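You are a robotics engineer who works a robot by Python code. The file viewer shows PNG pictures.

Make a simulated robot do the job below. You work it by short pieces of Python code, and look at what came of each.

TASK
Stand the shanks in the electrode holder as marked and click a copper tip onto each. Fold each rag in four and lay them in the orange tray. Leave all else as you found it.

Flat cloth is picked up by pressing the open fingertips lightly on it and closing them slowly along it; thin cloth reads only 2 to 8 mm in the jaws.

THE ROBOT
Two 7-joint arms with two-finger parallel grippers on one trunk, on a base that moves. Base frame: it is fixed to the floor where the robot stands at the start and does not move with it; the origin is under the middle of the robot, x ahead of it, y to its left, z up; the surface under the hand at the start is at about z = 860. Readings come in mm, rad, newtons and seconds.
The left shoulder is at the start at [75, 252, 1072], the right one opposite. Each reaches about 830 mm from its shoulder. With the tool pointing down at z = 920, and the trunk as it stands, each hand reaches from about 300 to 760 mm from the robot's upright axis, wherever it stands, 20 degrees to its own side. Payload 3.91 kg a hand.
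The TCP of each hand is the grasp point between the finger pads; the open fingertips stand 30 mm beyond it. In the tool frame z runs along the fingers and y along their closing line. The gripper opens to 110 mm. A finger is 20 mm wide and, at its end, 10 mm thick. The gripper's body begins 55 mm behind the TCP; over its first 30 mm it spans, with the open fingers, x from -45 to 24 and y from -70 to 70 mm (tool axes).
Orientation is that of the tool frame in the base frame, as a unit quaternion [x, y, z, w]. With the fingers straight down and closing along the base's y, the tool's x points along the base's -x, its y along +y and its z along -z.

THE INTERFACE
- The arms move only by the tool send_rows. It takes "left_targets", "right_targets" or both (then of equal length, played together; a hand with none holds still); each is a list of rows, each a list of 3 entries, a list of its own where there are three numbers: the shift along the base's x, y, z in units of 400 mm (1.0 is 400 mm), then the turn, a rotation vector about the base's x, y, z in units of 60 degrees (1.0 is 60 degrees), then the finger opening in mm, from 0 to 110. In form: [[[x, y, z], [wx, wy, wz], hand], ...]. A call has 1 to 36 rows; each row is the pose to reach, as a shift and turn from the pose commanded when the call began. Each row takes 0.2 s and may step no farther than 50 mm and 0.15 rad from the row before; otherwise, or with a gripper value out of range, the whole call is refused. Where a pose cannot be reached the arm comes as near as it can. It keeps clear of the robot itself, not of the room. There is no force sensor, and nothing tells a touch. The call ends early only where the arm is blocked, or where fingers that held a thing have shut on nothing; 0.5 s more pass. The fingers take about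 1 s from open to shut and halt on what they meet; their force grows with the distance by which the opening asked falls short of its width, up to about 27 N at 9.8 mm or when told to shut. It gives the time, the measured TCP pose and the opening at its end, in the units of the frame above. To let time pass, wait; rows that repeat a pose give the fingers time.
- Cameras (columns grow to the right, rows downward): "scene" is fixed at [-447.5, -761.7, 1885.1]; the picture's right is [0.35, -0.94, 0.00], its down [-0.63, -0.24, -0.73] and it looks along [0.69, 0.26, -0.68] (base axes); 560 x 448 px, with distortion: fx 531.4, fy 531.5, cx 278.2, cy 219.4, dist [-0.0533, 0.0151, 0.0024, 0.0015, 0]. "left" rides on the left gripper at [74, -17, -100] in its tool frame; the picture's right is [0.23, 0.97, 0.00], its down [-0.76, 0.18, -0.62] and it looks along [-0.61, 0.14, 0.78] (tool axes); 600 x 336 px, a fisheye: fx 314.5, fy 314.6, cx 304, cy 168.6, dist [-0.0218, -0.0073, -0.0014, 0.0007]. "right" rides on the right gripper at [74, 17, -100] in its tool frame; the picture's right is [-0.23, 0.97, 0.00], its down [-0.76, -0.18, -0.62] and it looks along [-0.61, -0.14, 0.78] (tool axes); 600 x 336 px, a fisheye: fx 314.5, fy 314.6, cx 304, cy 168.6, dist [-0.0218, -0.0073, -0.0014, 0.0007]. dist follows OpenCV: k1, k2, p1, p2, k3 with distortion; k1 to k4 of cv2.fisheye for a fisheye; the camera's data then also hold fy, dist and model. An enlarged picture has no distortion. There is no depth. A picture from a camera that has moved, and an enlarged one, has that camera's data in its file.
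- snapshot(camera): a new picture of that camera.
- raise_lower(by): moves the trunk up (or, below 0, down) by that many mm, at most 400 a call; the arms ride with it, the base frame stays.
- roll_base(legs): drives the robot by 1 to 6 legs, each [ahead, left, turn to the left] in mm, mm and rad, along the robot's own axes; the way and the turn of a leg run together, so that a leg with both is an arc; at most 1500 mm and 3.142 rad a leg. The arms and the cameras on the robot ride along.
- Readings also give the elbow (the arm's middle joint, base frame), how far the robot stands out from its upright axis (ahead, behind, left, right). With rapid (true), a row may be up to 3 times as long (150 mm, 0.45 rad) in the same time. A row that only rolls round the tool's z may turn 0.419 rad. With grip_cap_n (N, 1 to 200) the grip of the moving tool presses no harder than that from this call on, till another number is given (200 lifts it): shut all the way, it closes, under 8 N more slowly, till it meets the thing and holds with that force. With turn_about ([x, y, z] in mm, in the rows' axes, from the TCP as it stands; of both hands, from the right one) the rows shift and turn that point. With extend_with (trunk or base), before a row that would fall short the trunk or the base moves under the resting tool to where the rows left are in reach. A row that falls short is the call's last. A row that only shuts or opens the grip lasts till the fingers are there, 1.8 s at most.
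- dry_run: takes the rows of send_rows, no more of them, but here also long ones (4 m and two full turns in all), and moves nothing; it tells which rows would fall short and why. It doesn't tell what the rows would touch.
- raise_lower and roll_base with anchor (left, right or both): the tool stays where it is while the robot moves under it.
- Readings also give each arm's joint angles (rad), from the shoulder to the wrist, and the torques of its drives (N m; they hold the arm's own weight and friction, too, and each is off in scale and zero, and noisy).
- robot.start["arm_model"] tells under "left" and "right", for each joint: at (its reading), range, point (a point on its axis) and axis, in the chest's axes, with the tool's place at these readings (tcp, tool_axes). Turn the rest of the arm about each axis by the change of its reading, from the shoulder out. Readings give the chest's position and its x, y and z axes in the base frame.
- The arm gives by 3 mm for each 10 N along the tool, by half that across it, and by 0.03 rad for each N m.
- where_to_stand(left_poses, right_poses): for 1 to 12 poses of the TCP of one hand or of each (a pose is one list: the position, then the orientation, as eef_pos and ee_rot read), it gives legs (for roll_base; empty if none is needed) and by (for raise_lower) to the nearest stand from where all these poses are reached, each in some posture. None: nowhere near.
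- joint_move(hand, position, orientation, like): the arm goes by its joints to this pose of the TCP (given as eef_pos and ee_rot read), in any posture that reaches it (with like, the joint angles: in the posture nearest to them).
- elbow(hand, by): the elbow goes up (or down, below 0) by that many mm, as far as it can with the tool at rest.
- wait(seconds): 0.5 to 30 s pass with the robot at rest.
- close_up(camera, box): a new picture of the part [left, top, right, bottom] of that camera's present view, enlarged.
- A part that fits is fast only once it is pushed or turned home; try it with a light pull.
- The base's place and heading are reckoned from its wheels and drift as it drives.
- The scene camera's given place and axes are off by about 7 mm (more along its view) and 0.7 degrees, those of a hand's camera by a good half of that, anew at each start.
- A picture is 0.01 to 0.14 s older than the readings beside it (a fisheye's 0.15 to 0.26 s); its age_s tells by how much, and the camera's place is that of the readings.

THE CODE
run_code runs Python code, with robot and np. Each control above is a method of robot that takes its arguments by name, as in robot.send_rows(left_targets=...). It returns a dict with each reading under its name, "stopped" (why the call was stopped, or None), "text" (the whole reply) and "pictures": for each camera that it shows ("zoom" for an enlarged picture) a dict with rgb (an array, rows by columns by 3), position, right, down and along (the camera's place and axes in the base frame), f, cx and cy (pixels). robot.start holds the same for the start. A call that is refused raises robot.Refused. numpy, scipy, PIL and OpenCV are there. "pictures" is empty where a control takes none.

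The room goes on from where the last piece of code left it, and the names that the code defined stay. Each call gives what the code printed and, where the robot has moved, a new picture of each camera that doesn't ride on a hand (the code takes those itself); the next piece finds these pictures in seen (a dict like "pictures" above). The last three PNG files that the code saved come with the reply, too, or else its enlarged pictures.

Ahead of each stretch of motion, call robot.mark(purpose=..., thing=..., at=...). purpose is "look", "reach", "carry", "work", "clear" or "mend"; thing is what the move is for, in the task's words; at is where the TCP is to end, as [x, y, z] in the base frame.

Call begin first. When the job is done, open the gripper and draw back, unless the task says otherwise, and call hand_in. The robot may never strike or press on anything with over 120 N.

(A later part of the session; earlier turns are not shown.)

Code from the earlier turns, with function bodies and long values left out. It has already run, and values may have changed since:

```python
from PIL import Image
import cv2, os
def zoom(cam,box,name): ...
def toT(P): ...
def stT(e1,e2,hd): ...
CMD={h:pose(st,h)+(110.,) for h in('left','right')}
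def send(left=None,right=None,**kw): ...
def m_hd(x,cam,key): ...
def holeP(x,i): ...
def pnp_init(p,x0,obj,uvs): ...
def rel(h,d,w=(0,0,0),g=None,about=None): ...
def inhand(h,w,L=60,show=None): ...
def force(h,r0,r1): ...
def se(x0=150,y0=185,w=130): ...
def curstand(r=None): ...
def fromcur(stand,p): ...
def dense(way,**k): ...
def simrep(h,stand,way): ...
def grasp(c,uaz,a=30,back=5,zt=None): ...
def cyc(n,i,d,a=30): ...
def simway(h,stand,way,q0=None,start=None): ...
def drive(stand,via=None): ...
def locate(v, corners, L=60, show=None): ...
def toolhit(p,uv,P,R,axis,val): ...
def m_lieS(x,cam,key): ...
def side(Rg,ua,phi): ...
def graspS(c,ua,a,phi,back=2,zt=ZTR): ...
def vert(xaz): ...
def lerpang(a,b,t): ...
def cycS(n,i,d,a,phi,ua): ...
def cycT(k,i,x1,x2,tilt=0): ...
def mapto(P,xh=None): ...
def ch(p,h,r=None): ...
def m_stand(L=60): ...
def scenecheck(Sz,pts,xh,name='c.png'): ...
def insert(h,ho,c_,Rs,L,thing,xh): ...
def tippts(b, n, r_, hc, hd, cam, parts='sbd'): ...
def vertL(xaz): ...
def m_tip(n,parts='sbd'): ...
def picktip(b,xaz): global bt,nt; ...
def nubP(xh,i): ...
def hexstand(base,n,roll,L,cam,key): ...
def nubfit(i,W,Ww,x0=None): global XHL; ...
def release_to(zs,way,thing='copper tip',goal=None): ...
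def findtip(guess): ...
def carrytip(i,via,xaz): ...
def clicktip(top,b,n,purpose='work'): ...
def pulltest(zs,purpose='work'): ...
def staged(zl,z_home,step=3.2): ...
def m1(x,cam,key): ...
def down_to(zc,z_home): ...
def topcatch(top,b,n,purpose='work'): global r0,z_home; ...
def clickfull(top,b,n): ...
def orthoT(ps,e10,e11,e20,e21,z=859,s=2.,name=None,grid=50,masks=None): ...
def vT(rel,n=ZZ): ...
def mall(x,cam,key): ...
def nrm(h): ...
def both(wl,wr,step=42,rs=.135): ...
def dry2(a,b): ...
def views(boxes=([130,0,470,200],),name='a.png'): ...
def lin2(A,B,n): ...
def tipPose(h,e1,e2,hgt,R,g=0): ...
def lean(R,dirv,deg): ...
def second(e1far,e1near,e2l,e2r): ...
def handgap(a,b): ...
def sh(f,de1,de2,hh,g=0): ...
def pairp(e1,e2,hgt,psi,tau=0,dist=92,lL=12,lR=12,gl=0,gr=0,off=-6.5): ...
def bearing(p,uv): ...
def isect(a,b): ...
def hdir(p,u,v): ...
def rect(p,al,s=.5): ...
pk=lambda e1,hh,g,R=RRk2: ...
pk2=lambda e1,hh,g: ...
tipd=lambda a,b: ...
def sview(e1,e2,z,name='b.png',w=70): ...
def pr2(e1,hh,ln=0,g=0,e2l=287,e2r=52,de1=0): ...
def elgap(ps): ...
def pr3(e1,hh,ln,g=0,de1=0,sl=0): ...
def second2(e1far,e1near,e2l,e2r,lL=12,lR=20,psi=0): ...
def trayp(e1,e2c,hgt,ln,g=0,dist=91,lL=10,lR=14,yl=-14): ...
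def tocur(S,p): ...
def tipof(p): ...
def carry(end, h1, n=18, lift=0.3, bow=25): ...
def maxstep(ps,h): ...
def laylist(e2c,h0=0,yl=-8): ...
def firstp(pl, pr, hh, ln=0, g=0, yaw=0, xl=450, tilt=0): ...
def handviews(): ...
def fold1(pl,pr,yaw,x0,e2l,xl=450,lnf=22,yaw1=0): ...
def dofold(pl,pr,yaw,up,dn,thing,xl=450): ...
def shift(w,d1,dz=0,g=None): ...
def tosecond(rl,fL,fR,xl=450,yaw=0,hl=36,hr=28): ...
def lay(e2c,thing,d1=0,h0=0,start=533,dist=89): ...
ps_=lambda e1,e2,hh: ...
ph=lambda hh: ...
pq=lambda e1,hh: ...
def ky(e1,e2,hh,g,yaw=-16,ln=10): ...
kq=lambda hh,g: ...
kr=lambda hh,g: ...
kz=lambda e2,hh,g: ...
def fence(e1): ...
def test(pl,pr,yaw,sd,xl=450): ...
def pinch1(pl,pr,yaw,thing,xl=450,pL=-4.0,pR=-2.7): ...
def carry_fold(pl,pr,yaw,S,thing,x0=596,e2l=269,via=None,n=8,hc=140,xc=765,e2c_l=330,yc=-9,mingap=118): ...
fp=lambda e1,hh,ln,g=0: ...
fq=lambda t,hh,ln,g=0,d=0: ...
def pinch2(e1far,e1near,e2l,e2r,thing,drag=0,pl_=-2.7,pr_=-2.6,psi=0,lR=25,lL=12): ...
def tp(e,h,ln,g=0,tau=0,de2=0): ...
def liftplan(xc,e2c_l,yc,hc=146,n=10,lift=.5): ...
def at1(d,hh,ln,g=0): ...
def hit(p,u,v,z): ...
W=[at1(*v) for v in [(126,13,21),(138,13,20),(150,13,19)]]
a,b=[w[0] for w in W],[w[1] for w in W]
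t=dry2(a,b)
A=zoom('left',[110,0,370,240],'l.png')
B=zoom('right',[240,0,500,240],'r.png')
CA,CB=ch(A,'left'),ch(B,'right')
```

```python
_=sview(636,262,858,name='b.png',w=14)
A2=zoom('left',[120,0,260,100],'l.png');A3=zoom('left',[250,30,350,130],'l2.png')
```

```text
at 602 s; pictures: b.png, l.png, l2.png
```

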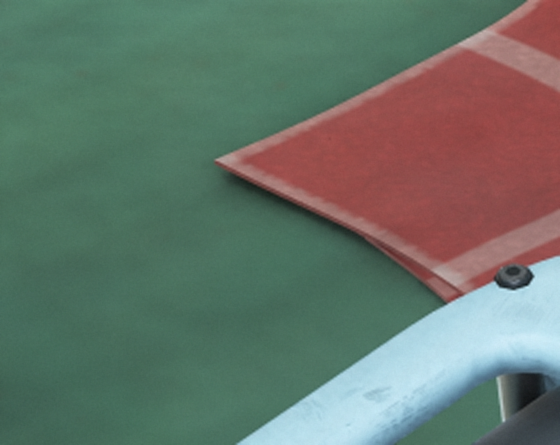

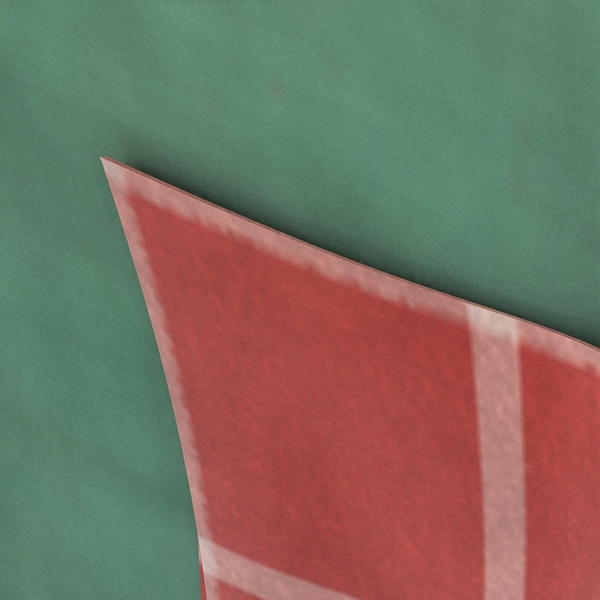

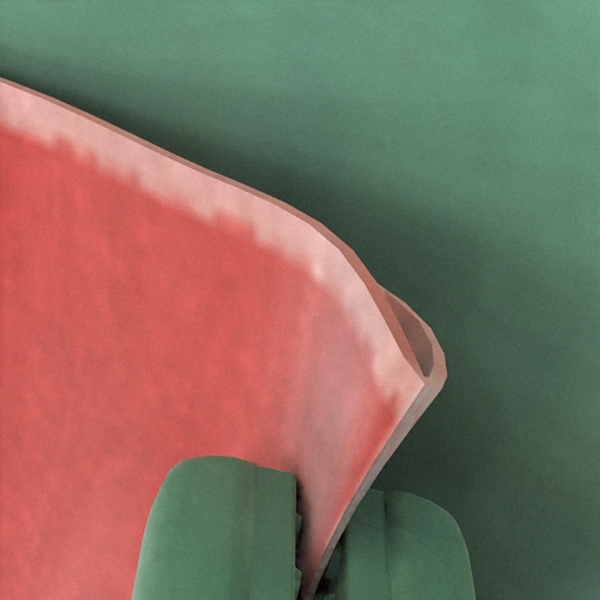

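```python
W=[at1(*v) for v in [(159,13,17.5),(168,13,16),(177,13,14.5)]]
a,b=[w[0] for w in W],[w[1] for w in W];t=dry2(a,b);print(t)
fL,fR=second2(752,670,174,167.5,12,25)
o=simway('left',curstand(),[fL(40,46),fL(0,46)]);print(o.round(2))
if t.startswith('every'):
    robot.mark(purpose='work',thing='red rag',at=[float(x) for x in b[-1][0]])
    r=send(left=a,right=b)
A=zoom('left',[110,0,370,240],'l.png');B=zoom('right',[240,0,500,240],'r.png')
CA,CB=ch(A,'left'),ch(B,'right')
_=sview(665,265,858,name='b.png',w=22)
```

```text
every row is in reach
[[   2.26   -0.03   -1.76    0.69   -1.19    1.72    0.74    0.4   552.63  356.82 1112.25 1109.98  137.13    0.28]
 [   2.2    -0.02   -1.78    0.7    -1.21    1.66    0.75    0.02  554.8   358.91 1092.03 1092.03  138.53    0.35]]
left at [821.2 -48.  900.2] err [-0.9  0.5  0.2] [0.   0.   0.01] open 2.2 q [ 2.24  0.11 -1.92  0.68 -1.09  1.69  2.14] elbow [668.0, 166.0, 1109.0]
right at [ 743.  -236.3  901.5] err [-1.5  0.7 -0.4] [-0.  0. -0.] open 2.5 q [ 2.13 -0.16 -1.58  0.25  1.68 -1.82 -1.18] elbow [481.9, -220.9, 1082.0]
{"left joints allow a turn about the tool's z of": [5.061, -0.873], "right joints allow a turn about the tool's z of": [4.189, -1.745]}
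at 603 s; pictures: scene, l.png, r.png, b.png
```

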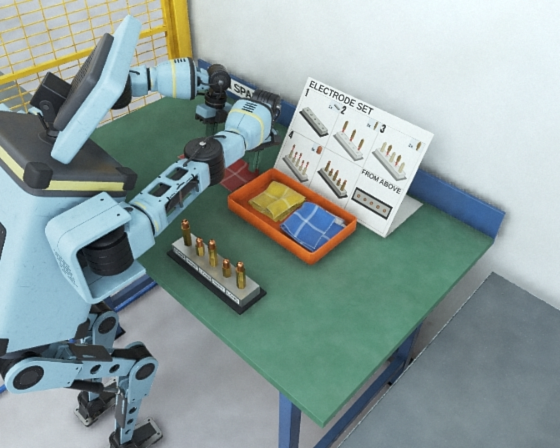

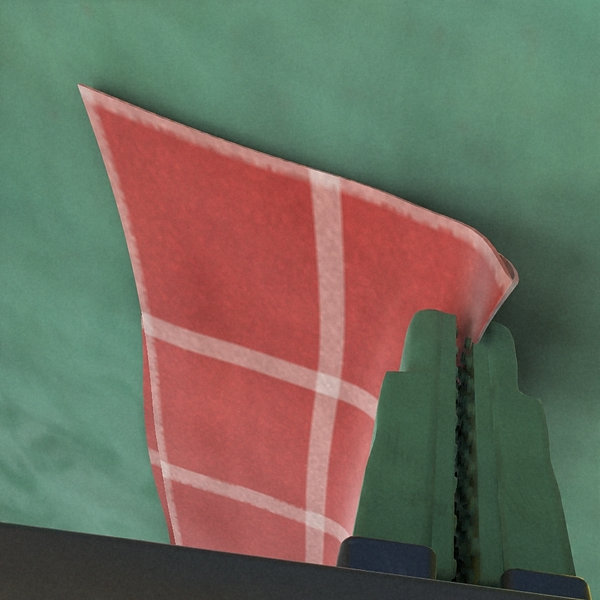

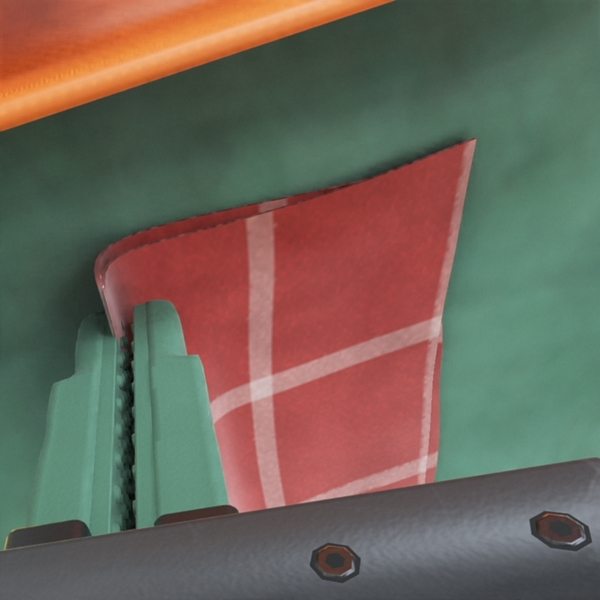

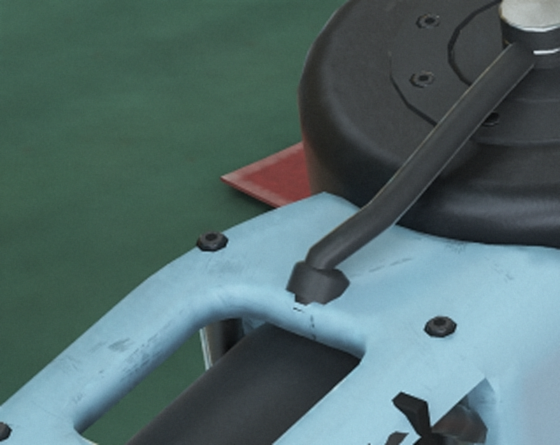

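```python
for nm,C,pts,z in (('L',CA,[(78,85),(142,318),(149,455),(161,459)],859),('R',CB,[(476,139),(442,325),(438,458),(429,461)],860.5)):
    for u,v in pts: print(nm,(u,v),hit(C,u,v,z).round(1))
rl=[at1(*v) for v in [(177,14,14.5,20),(177,14,14.5,20),(185,32,9,24),(178,66,3,32)]]
fL,fR=second2(757,671,175.5,169.5,12,25)
a,b,wl,wr=tosecond(rl,fL,fR)
t=dry2(a,b);print(len(a),t,handgap(a,b),maxstep(a,'left'),maxstep(b,'right'))
if t.startswith('every') and min(handgap(a,b))>8:
    robot.mark(purpose='reach',thing='red rag',at=[float(x) for x in fR(0,0)[0]])
    r=send(left=a,right=b)
    A=zoom('left',[130,0,470,230],'l.png');B=zoom('right',[130,0,470,230],'r.png');CA,CB=ch(A,'left'),ch(B,'right')
    _=sview(715,170,858,name='b.png',w=70)
```

```text
L (78, 85) [660.7 297.  859. ]
L (142, 318) [670.1 235.3 859. ]
L (149, 455) [665.  174.8 859. ]
L (161, 459) [670.1 175.  859. ]
R (476, 139) [663.5  46.4 860.5]
R (442, 325) [667.1 102.6 860.5]
R (438, 458) [661.5 165.4 860.5]
R (429, 461) [665.5 165.2 860.5]
17 every row is in reach [111, 111, 111, 111, 107, 102, 97, 93, 89, 80, 69, 60, 53, 50, 48, 51, 55] (30, 0.126) (31, 0.132)
left at [ 771.9 -128.3  925. ] err [-0.9 -0.1 -0.4] [0. 0. 0.] open 46.1 q [ 2.22 -0.08 -1.76  0.58 -1.21  1.73  0.69] elbow [637.9, 110.0, 1109.0]
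right at [672.3 -93.3 919.5] err [-1.2  0.3  0.1] [ 0. -0. -0.] open 45.4 q [ 2.25  0.18 -1.67  1.75  1.25 -1.46  1.57] elbow [441.1, -327.1, 1118.9]
{"left joints allow a turn about the tool's z of": [3.665, -2.269], "right joints allow a turn about the tool's z of": [1.745, -4.538]}
at 607 s; pictures: scene, l.png, r.png, b.png
```

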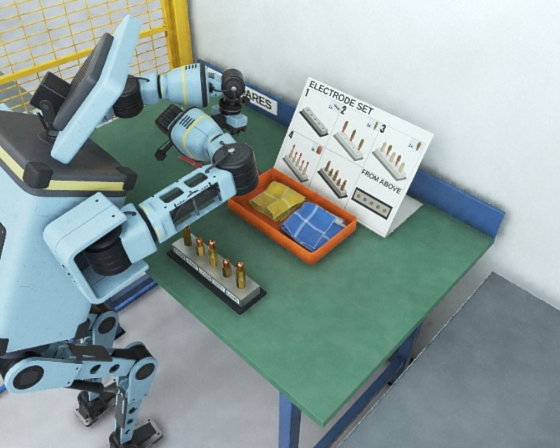

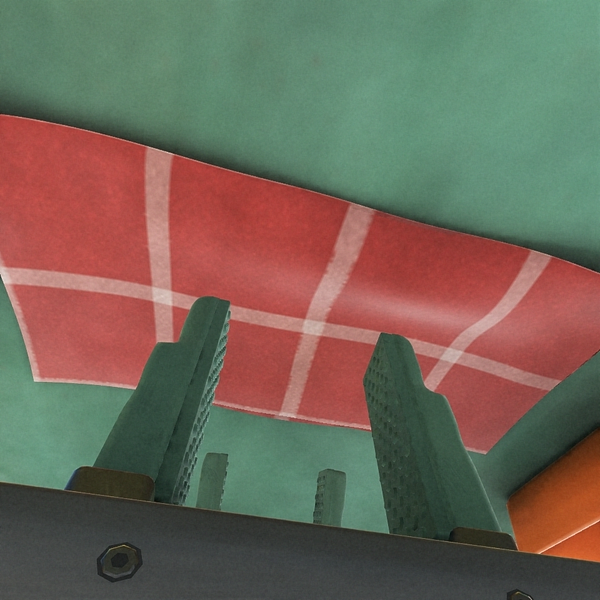

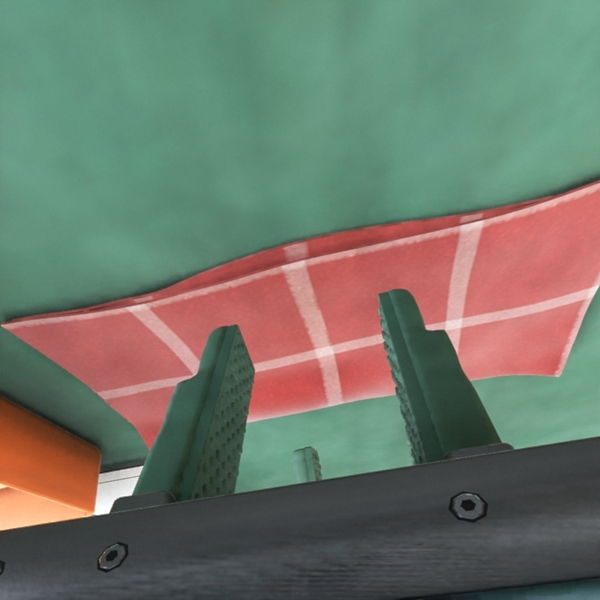

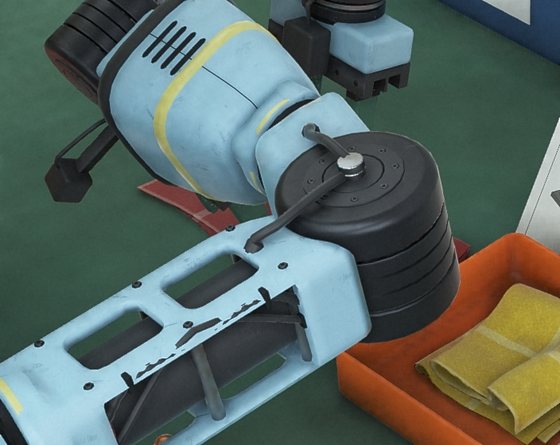

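```python
A=zoom('left',[60,0,560,260],'l.png');B=zoom('right',[60,0,560,260],'r.png');CA2,CB2=ch(A,'left'),ch(B,'right')
i1=orthoT([CA,CA2],630,810,20,320,z=859,s=3,grid=20);i2=orthoT([CB,CB2],630,810,20,320,z=860.5,s=3,grid=20)
Image.fromarray(np.vstack([i1,i2])).save('o.png');os.remove('l.png');os.remove('r.png')
for nm,C,pts,z in (('L',CA,[(362,205),(287,416),(287,420),(34,381),(485,453),(315,327)],859),('R',CB,[(295,243),(297,261),(252,252),(350,229),(250,274),(350,250),(1,325),(333,404)],860)):
    for u,v in pts: print(nm,(u,v),hit(C,u,v,z).round(1))
```

```text
L (362, 205) [786.5 163.7 859. ]
L (287, 416) [667.7 166.7 859. ]
L (287, 420) [664.2 166.1 859. ]
L (34, 381) [659.5 295.9 859. ]
L (485, 453) [666.   50.9 859. ]
L (315, 327) [732.1 166.5 859. ]
R (295, 243) [659.4 168.6 860. ]
R (297, 261) [667.8 167.3 860. ]
R (252, 252) [658.9 153.1 860. ]
R (350, 229) [659.1 188.1 860. ]
R (250, 274) [668.8 148.9 860. ]
R (350, 250) [668.5 186.9 860. ]
R (1, 325) [665.1  45.1 860. ]
R (333, 404) [788.9 161.  860. ]
at 607 s; pictures: o.png
```

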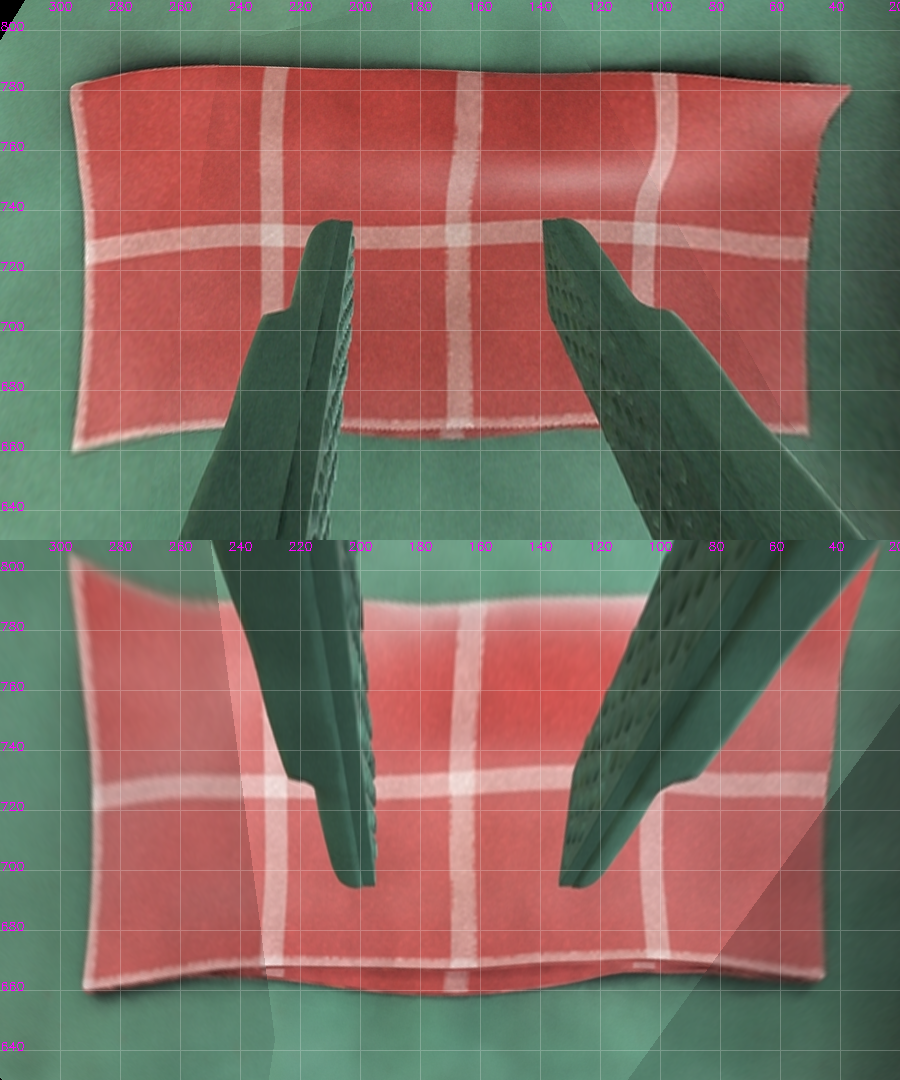

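```python
r,fL,fR=pinch2(765,672,172,170.5,'red rag',drag=5,pl_=-4,pr_=-2.6)
A=zoom('left',[130,0,470,230],'l.png');B=zoom('right',[130,0,470,230],'r.png');CA,CB=ch(A,'left'),ch(B,'right')
B3=zoom('right',[250,40,350,140],'r2.png')
```

```text
left at [ 778.7 -133.6  889.3] err [-0.2  0.9  3.9] [-0. -0.  0.] open 2.2 q [ 2.16 -0.14 -1.78  0.44 -1.24  1.7   0.61] elbow [625.0, 90.8, 1084.9]
right at [672.9 -93.3 889.9] err [-1.9 -0.3  1.1] [ 0. -0. -0.] open 5.4 q [ 2.21  0.17 -1.72  1.74  1.21 -1.42  1.59] elbow [443.0, -325.9, 1105.0]
{"left joints allow a turn about the tool's z of": [3.491, -2.443], "right joints allow a turn about the tool's z of": [1.92, -4.538]}
[ -0.92  -0.94 -10.2 ] [-0.55 -0.7  -3.07]
at 616 s; pictures: scene, l.png, r.png, r2.png
```

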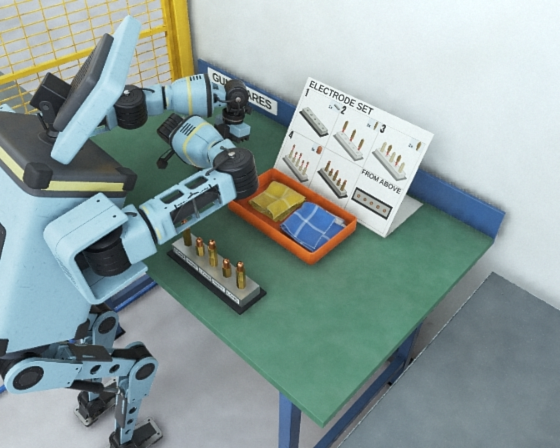

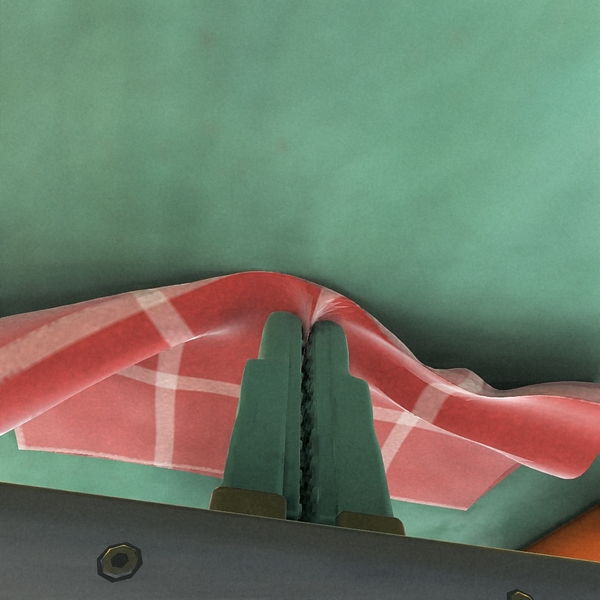

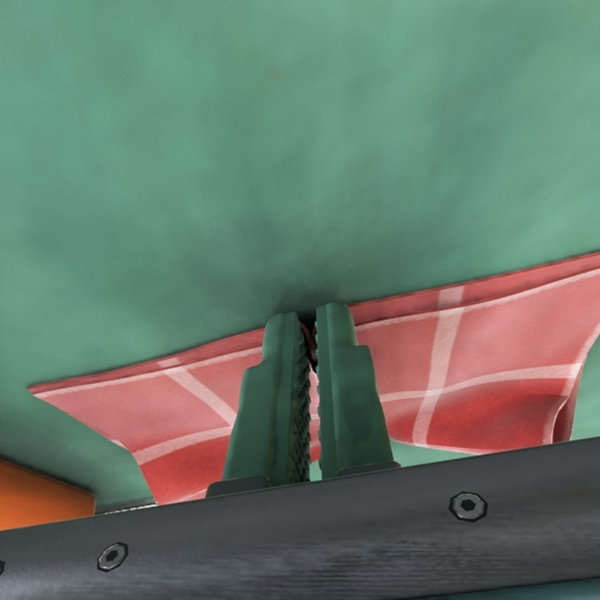

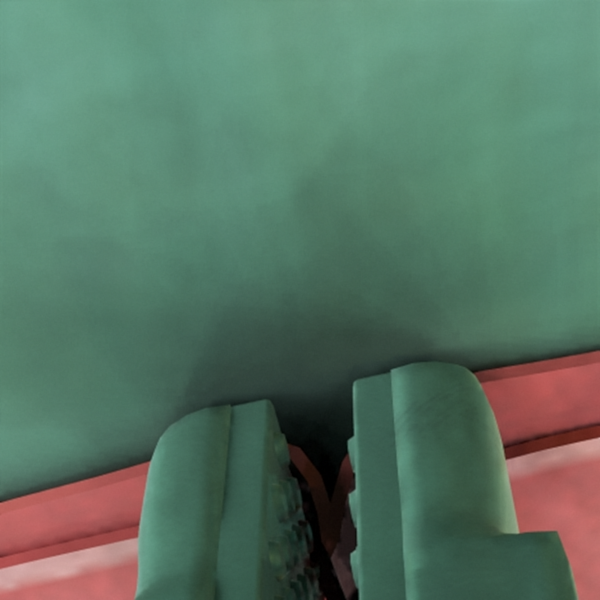

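```python
S_L=stT(138,30,-4);e2c=-87
end=[tocur(S_L,p) for p in trayp(556,e2c,170,-1,dist=92)]
keep=dict(CMD);s=[fL(6,0),fR(7,0)];CMD['left'],CMD['right']=s
a,b=carry(end,165,n=18,lift=.34);CMD.update(keep);a=[s[0]]+a;b=[s[1]]+b
t=dry2(a,b);print(t,maxstep(a,'left'),maxstep(b,'right'),handgap(a,b),min(elgap(a)),min(elgap(b)),tipd(a,b))
print([toT(tipof(p)).round() for p in a]);print([toT(tipof(p)).round() for p in b])
for h,w in (('left',a),('right',b)):
    o=simway(h,curstand(),w);print(h,o[:,7].max().round(1),o[:,11].min().round(),o[:,12].min().round(),o[:,13].min().round(2),o[-1].round(2))
```

```text
every row is in reach (27, 0.095) (27, 0.112) [63, 63, 62, 61, 60, 59, 58, 57, 56, 55, 53, 52, 51, 49, 48, 46, 45, 43, 42] 196 128 [93, 93, 93, 93, 93, 93, 93, 93, 93, 93, 93, 93, 92, 92, 92, 92, 92, 92, 92]
[array([765., 172., 866.]), array([765., 172., 893.]), array([765., 174., 920.]), array([765., 178., 945.]), array([764., 182., 968.]), array([763., 186., 987.]), array([ 761.,  190., 1004.]), array([ 753.,  190., 1016.]), array([ 740.,  186., 1024.]), array([ 723.,  180., 1027.]), array([ 703.,  171., 1027.]), array([ 681.,  160., 1027.]), array([ 658.,  148., 1027.]), array([ 635.,  136., 1028.]), array([ 613.,  124., 1028.]), array([ 594.,  114., 1028.]), array([ 578.,  105., 1028.]), array([ 566.,   99., 1028.]), array([ 560.,   97., 1028.])]
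[array([672., 170., 871.]), array([672., 170., 898.]), array([672., 169., 925.]), array([672., 165., 950.]), array([673., 161., 972.]), array([674., 156., 992.]), array([ 674.,  151., 1008.]), array([ 670.,  142., 1020.]), array([ 662.,  129., 1028.]), array([ 652.,  114., 1031.]), array([ 639.,   97., 1031.]), array([ 625.,   80., 1031.]), array([ 611.,   62., 1030.]), array([ 597.,   45., 1030.]), array([ 584.,   30., 1030.]), array([ 574.,   17., 1030.]), array([ 566.,    7., 1030.]), array([ 562.,    1., 1030.]), array([ 563.,   -2., 1030.])]
left 0.3 1088.0 55.0 0.16 [   2.71    0.21   -1.7     1.72   -1.      1.33    2.84    0.31  505.1   437.62 1251.42 1251.42   55.32    0.16]
right 0.4 1107.0 109.0 0.32 [   2.3     0.77   -1.24    2.      1.97   -1.69   -0.32    0.32  449.38 -317.78 1128.24 1128.24  149.09    0.32]
at 616 s; pictures: scene
```

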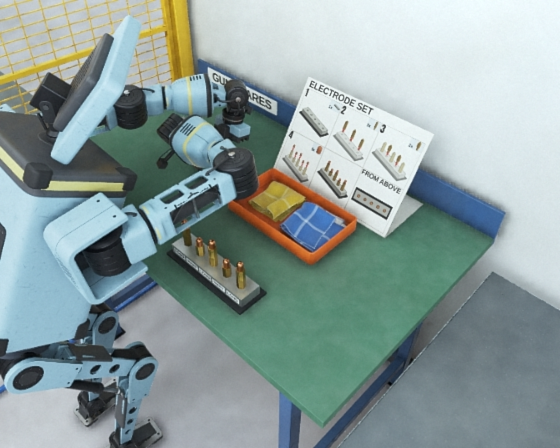

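```python
robot.mark(purpose='carry',thing='red rag',at=[float(x) for x in trayp(743,e2c,31,11)[1][0]])
r=send(left=a,right=b)
if min(r['left_opening'],r['right_opening'])>1 and not r['stopped']:
    r=drive(S_L)
    print({h:toT(tipof(CMD[h])).round(1) for h in CMD})
A=robot.snapshot(camera='left')['pictures']['left'];B=robot.snapshot(camera='right')['pictures']['right']
Image.fromarray(np.hstack([A['rgb'],B['rgb']])).resize((1800,504)).save('a.png')
_=sview(590,-87,940,w=70)
```

```text
left at [ 555.9 -118.2 1057.6] err [-0.3  0.4  0. ] [-0.  0.  0.] open 2.2 q [ 2.71  0.2  -1.74  1.71 -0.99  1.29  2.82] elbow [628.9, 214.1, 1263.1]
right at [ 515.9 -222.1 1059.2] err [-1.4  0.2  0.2] [-0.  0.  0.] open 3.2 q [ 2.28  0.79 -1.25  2.    1.95 -1.68 -0.34] elbow [291.3, -463.2, 1132.1]
{"left joints allow a turn about the tool's z of": [5.934, -0.349], "right joints allow a turn about the tool's z of": [3.491, -2.618]}
legs [[   5.17 -128.36   -0.03]] stopped None now [140.  -20.2 -26.1] wanted [139.  -24.7 -26.4] {} [490.0, 310.0, 350.0, 540.0] [192.0, -44.5, 1090.3]
{'left': array([ 557.1,  -41. , 1028.2]), 'right': array([ 556.2, -140. , 1030.4])}
at 623 s; pictures: scene, a.png, b.png
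```

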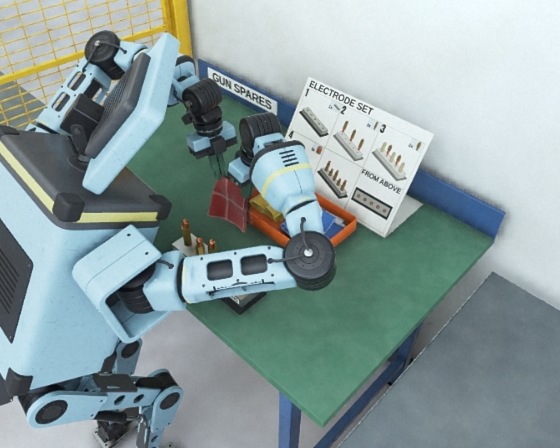

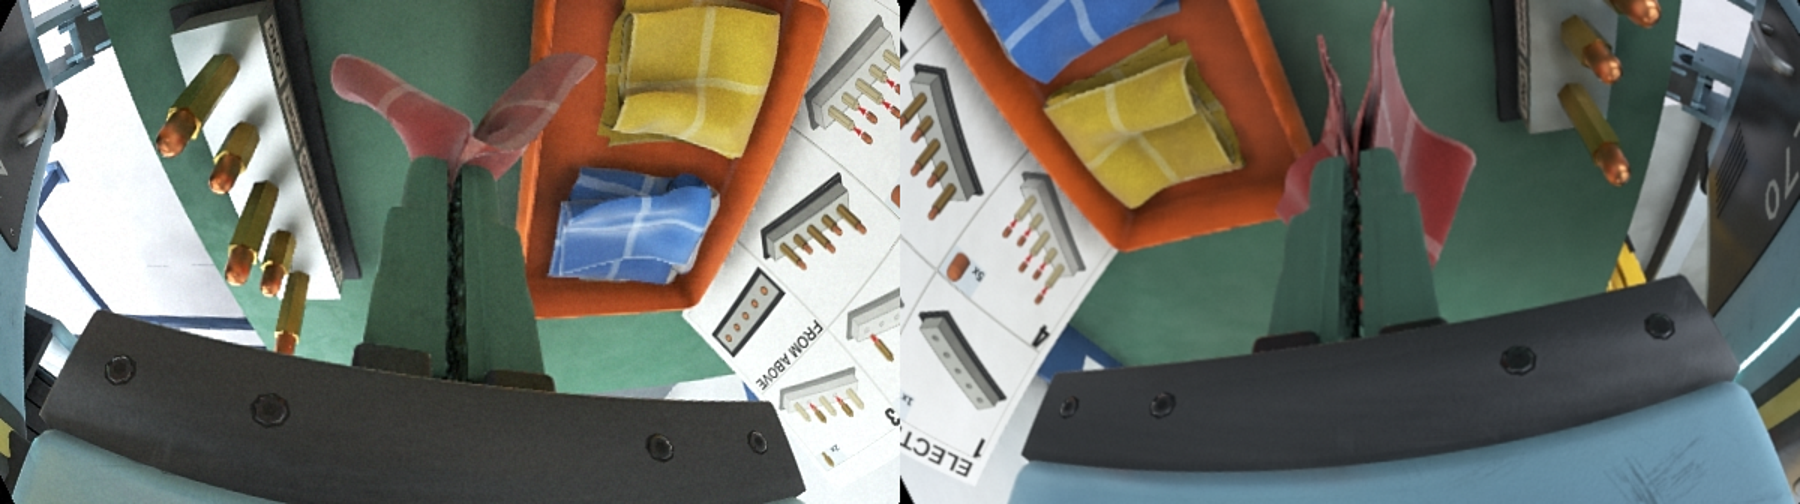

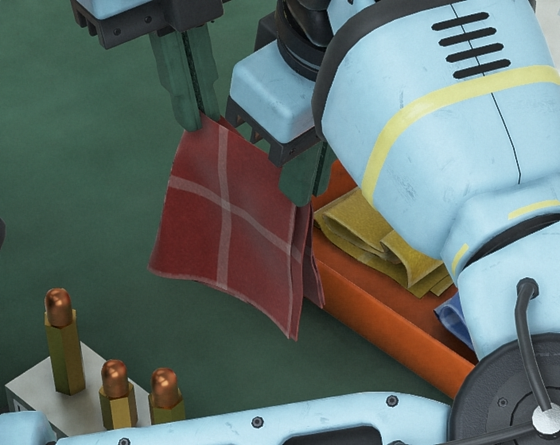

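```python
A=zoom('left',[180,0,560,260],'l.png');B=zoom('right',[40,0,420,260],'r.png');CA,CB=ch(A,'left'),ch(B,'right')
PA=ch(robot.snapshot(camera='left')['pictures']['left'],'left');PB=ch(robot.snapshot(camera='right')['pictures']['right'],'right')
i1=orthoT([PA,CA],560,830,-320,40,z=872,s=2,grid=20);i2=orthoT([PB,CB],560,830,-320,40,z=873,s=2,grid=20)
i3=orthoT([PA,CA],560,830,-320,40,z=905,s=2,grid=20);i4=orthoT([PB,CB],560,830,-320,40,z=906,s=2,grid=20)
Image.fromarray(np.vstack([np.hstack([i1,i2]),np.hstack([i3,i4])])).save('o.png')
```

```text
at 623 s; pictures: l.png, r.png, o.png
```

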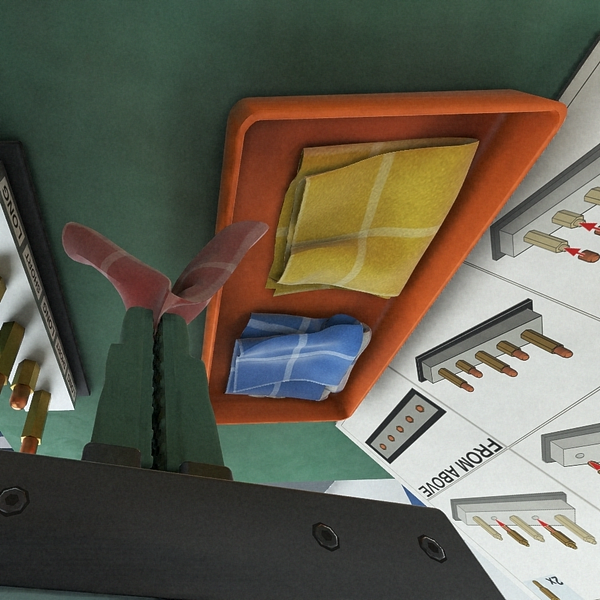

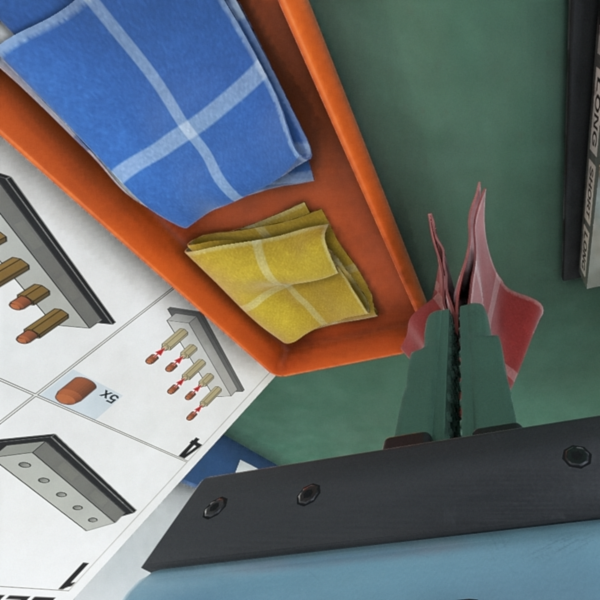

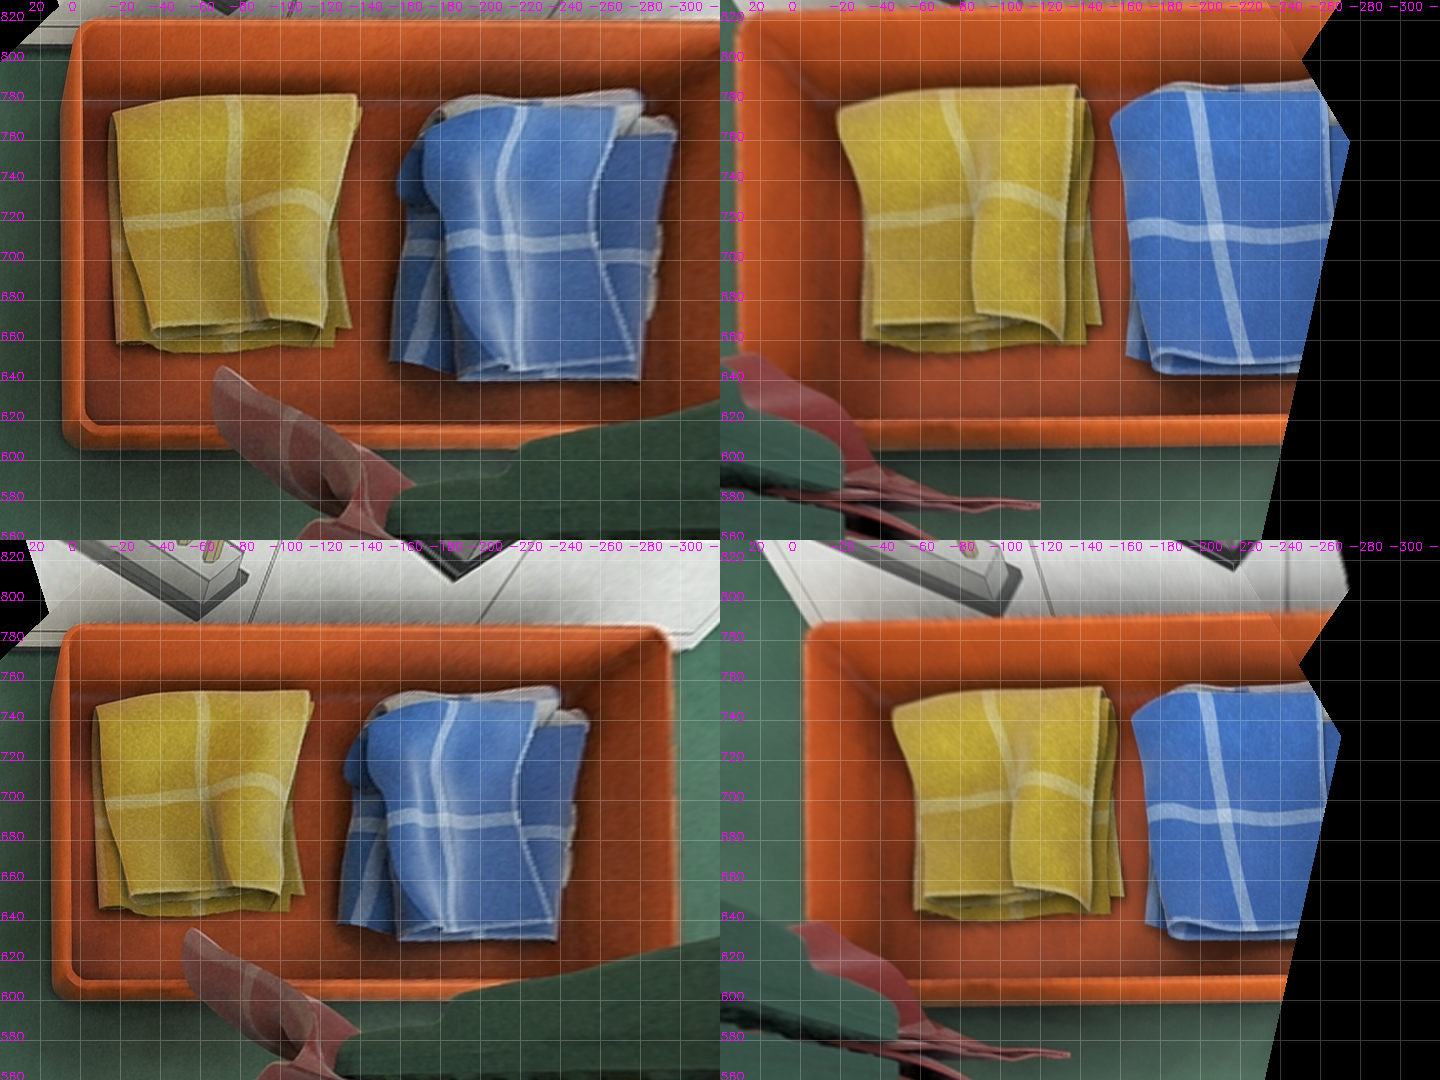

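```python
e2c=-85
def tq(e,h,ln,g=0,de2=0): return trayp(e,e2c+de2,h,ln,g,dist=92.5)
W=[tq(*v) for v in [(538,160,0),(528,141,2),(532,120,3),(576,112,3),(622,106,4),(655,100,5)]]
a,b=both([w[0] for w in W],[w[1] for w in W],step=20,rs=.12);t=dry2(a,b);print(len(a),t,min(elgap(a)),min(elgap(b)),min(handgap(a,b)))
for h,w in (('left',a),('right',b)):
    o=simway(h,curstand(),w);print(h,o[:,7].max().round(1),o[:,11].min().round(),o[:,12].min().round(),o[:,13].min().round(2))
if t.startswith('every'):
    robot.mark(purpose='carry',thing='red rag',at=[float(x) for x in tq(743,33,11)[1][0]])
    r=send(left=a,right=b)
    A=zoom('left',[130,0,470,230],'l.png');B=zoom('right',[130,0,470,230],'r.png');CA,CB=ch(A,'left'),ch(B,'right')
    _=sview(630,-87,920,w=55)
```

```text
11 every row is in reach 80 77 42
left 0.3 1189.0 48.0 0.12
right 0.4 1094.0 147.0 0.32
left at [ 593.  -286.2  987.5] err [-1.  -0.9  0.1] [-0. -0.  0.] open 2.2 q [ 2.48  0.12 -1.82  1.34 -1.02  1.35  2.52] elbow [605.1, 43.9, 1193.1]
right at [ 552.1 -388.8  989.3] err [ 0.5 -0.7  0.4] [-0. -0. -0.] open 3.2 q [ 2.14  0.62 -1.34  1.6   1.82 -1.68 -0.61] elbow [277.9, -559.1, 1096.0]
{"left joints allow a turn about the tool's z of": [5.585, -0.873], "right joints allow a turn about the tool's z of": [3.665, -2.269]}
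at 626 s; pictures: scene, l.png, r.png, b.png
```

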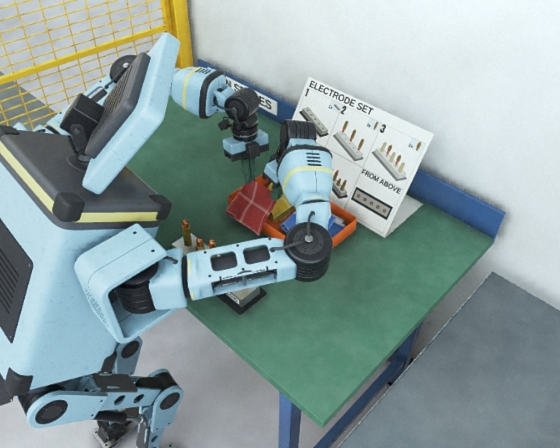

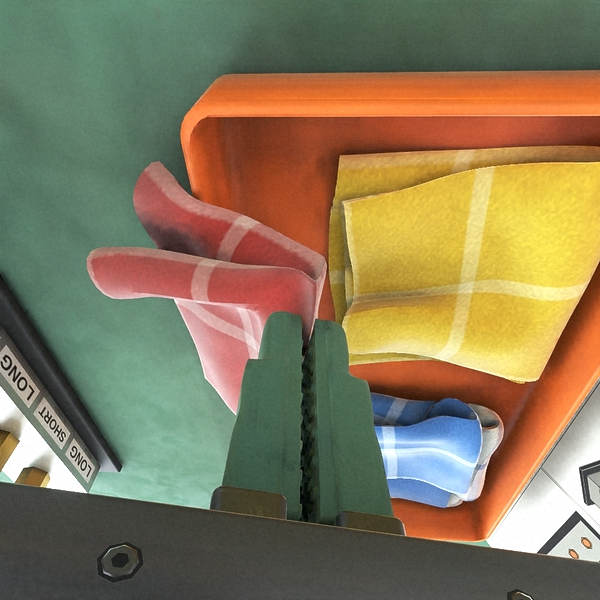

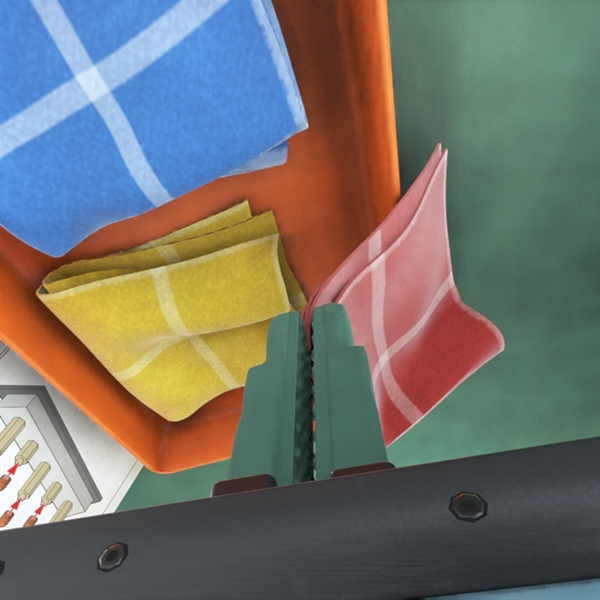

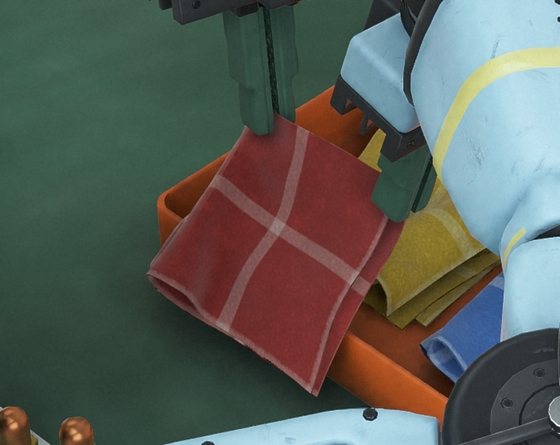

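```python
W=[tq(*v) for v in [(684,88,6),(709,70,7),(730,52,9),(746,35,11)]]
a,b=both([w[0] for w in W],[w[1] for w in W],step=19,rs=.12);t=dry2(a,b);print(len(a),t,min(elgap(a)),min(elgap(b)),min(handgap(a,b)))
for h,w in (('left',a),('right',b)):
    o=simway(h,curstand(),w);print(h,o[:,7].max().round(1),o[:,11].min().round(),o[:,12].min().round(),o[:,13].min().round(2),o[-1,8:11].round())
if t.startswith('every'):
    r=send(left=a,right=b)
    A=zoom('left',[100,0,400,220],'l.png');B=zoom('right',[200,0,500,220],'r.png');CA,CB=ch(A,'left'),ch(B,'right')
    _=sview(680,-87,900,w=55)
```

```text
8 every row is in reach 194 195 43
left 0.2 1109.0 123.0 0.26 [ 547.  184. 1109.]
right 0.3 1070.0 193.0 0.28 [ 512. -329. 1070.]
left at [ 680.3 -322.8  922. ] err [-0.7 -1.7  0. ] [ 0. -0.  0.] open 2.2 q [ 2.25 -0.15 -1.84  0.56 -1.    1.56  2.09] elbow [574.0, -39.9, 1109.9]
right at [ 639.  -424.7  923.9] err [ 0.5 -0.8  0.5] [ 0. -0.  0.] open 3.2 q [ 2.1   0.35 -1.41  0.97  1.78 -1.71 -0.96] elbow [348.0, -498.9, 1073.0]
{"left joints allow a turn about the tool's z of": [5.061, -0.873], "right joints allow a turn about the tool's z of": [4.014, -1.92]}
at 629 s; pictures: scene, l.png, r.png, b.png
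```

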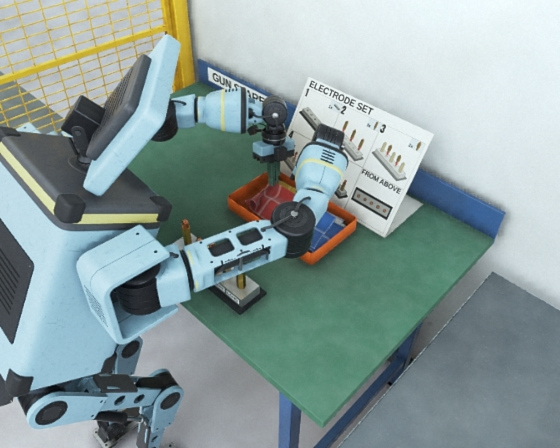

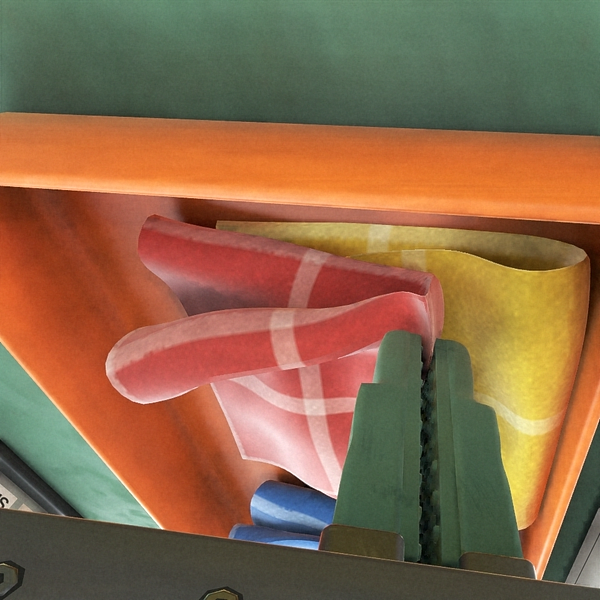

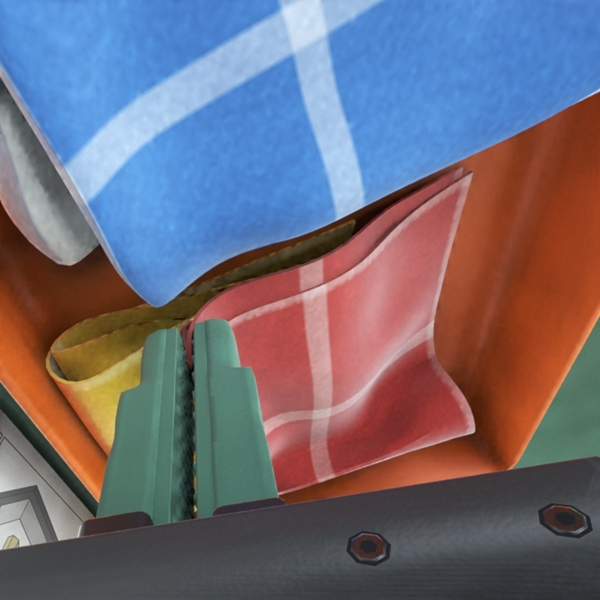

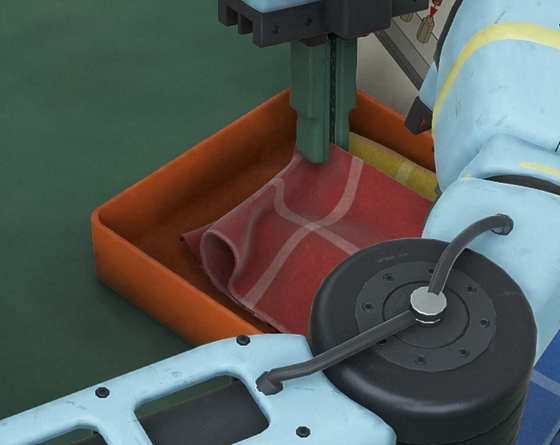

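```python
W=[tq(*v) for v in [(748,34,11,20),(748,34,11,20),(752,52,10,24),(747,82,6,30),(732,112,0,40)]]
a,b=[w[0] for w in W],[w[1] for w in W];t=dry2(a,b);print(t,min(handgap(a,b)))
if t.startswith('every'):
    robot.mark(purpose='clear',thing='red rag',at=[float(x) for x in b[-1][0]])
    r=send(left=a,right=b)
    A=zoom('left',[130,0,430,220],'l.png');B=zoom('right',[170,0,470,220],'r.png');CA,CB=ch(A,'left'),ch(B,'right')
    _=sview(690,-87,890,w=50)
```

```text
every row is in reach 42
left at [ 661.5 -315.2  999.7] err [-1.3 -1.6  0.1] [ 0.  0. -0.] open 40.3 q [ 2.46  0.01 -1.83  0.99 -1.05  1.42  2.31] elbow [592.0, 10.0, 1179.0]
right at [ 621.  -416.4 1002. ] err [0.6 0.  1. ] [-0.  0. -0.] open 40.0 q [ 2.2   0.48 -1.36  1.28  1.75 -1.67 -0.8 ] elbow [314.8, -530.1, 1107.9]
{"left joints allow a turn about the tool's z of": [5.236, -0.698], "right joints allow a turn about the tool's z of": [3.84, -2.094]}
at 631 s; pictures: scene, l.png, r.png, b.png
```

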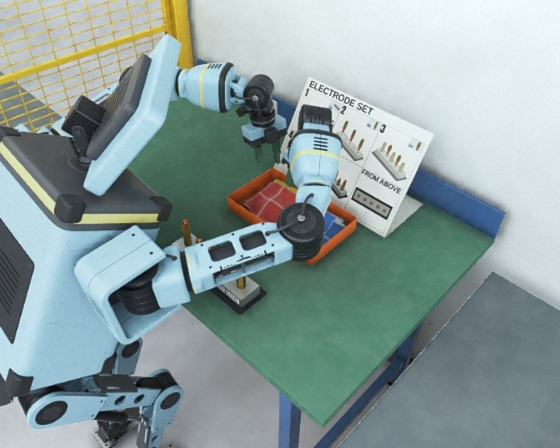

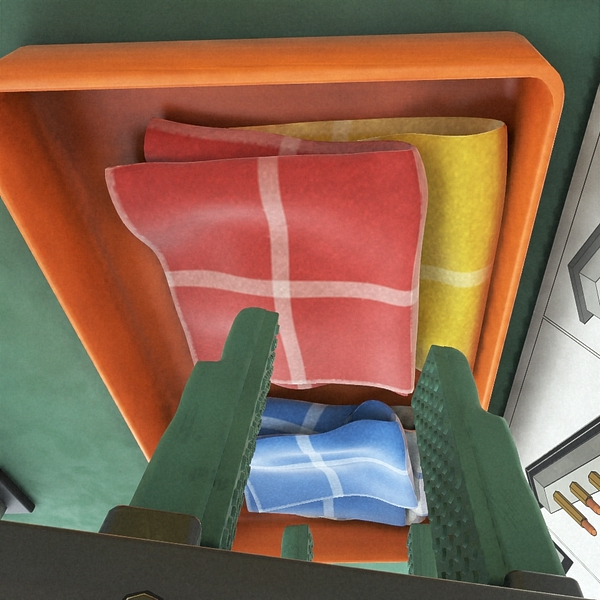

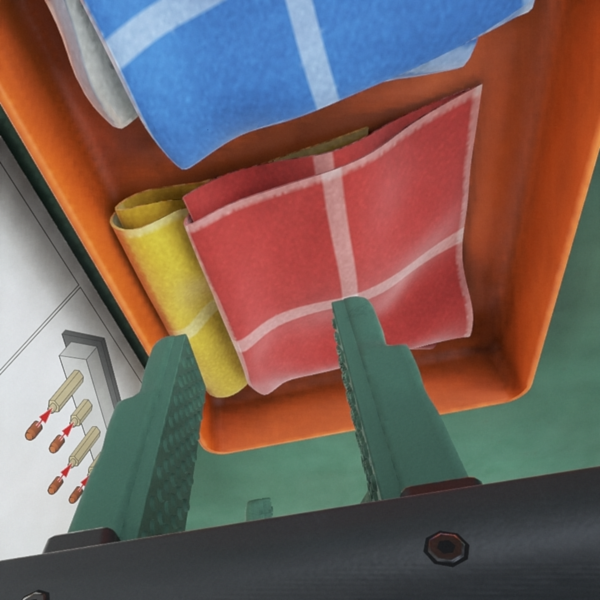

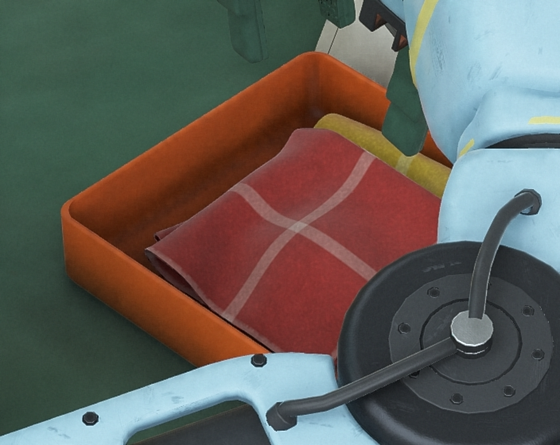

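```python
A1=zoom('left',[150,30,270,150],'t.png');B1=zoom('right',[310,20,430,140],'t.png');B2=zoom('right',[205,55,325,175],'t.png');os.remove('t.png')
Image.fromarray(np.hstack([A1['rgb'],B1['rgb'],B2['rgb']])).save('a.png')
PA=ch(robot.snapshot(camera='left')['pictures']['left'],'left');PB=ch(robot.snapshot(camera='right')['pictures']['right'],'right')
i1=orthoT([PA,CA],590,800,-310,20,z=880,s=2.5,grid=20);i2=orthoT([PB,CB],590,800,-310,20,z=881,s=2.5,grid=20)
Image.fromarray(np.hstack([i1,i2])).save('o.png')
_=sview(635,-50,880,w=22)
```

```text
at 631 s; pictures: a.png, o.png, b.png
```

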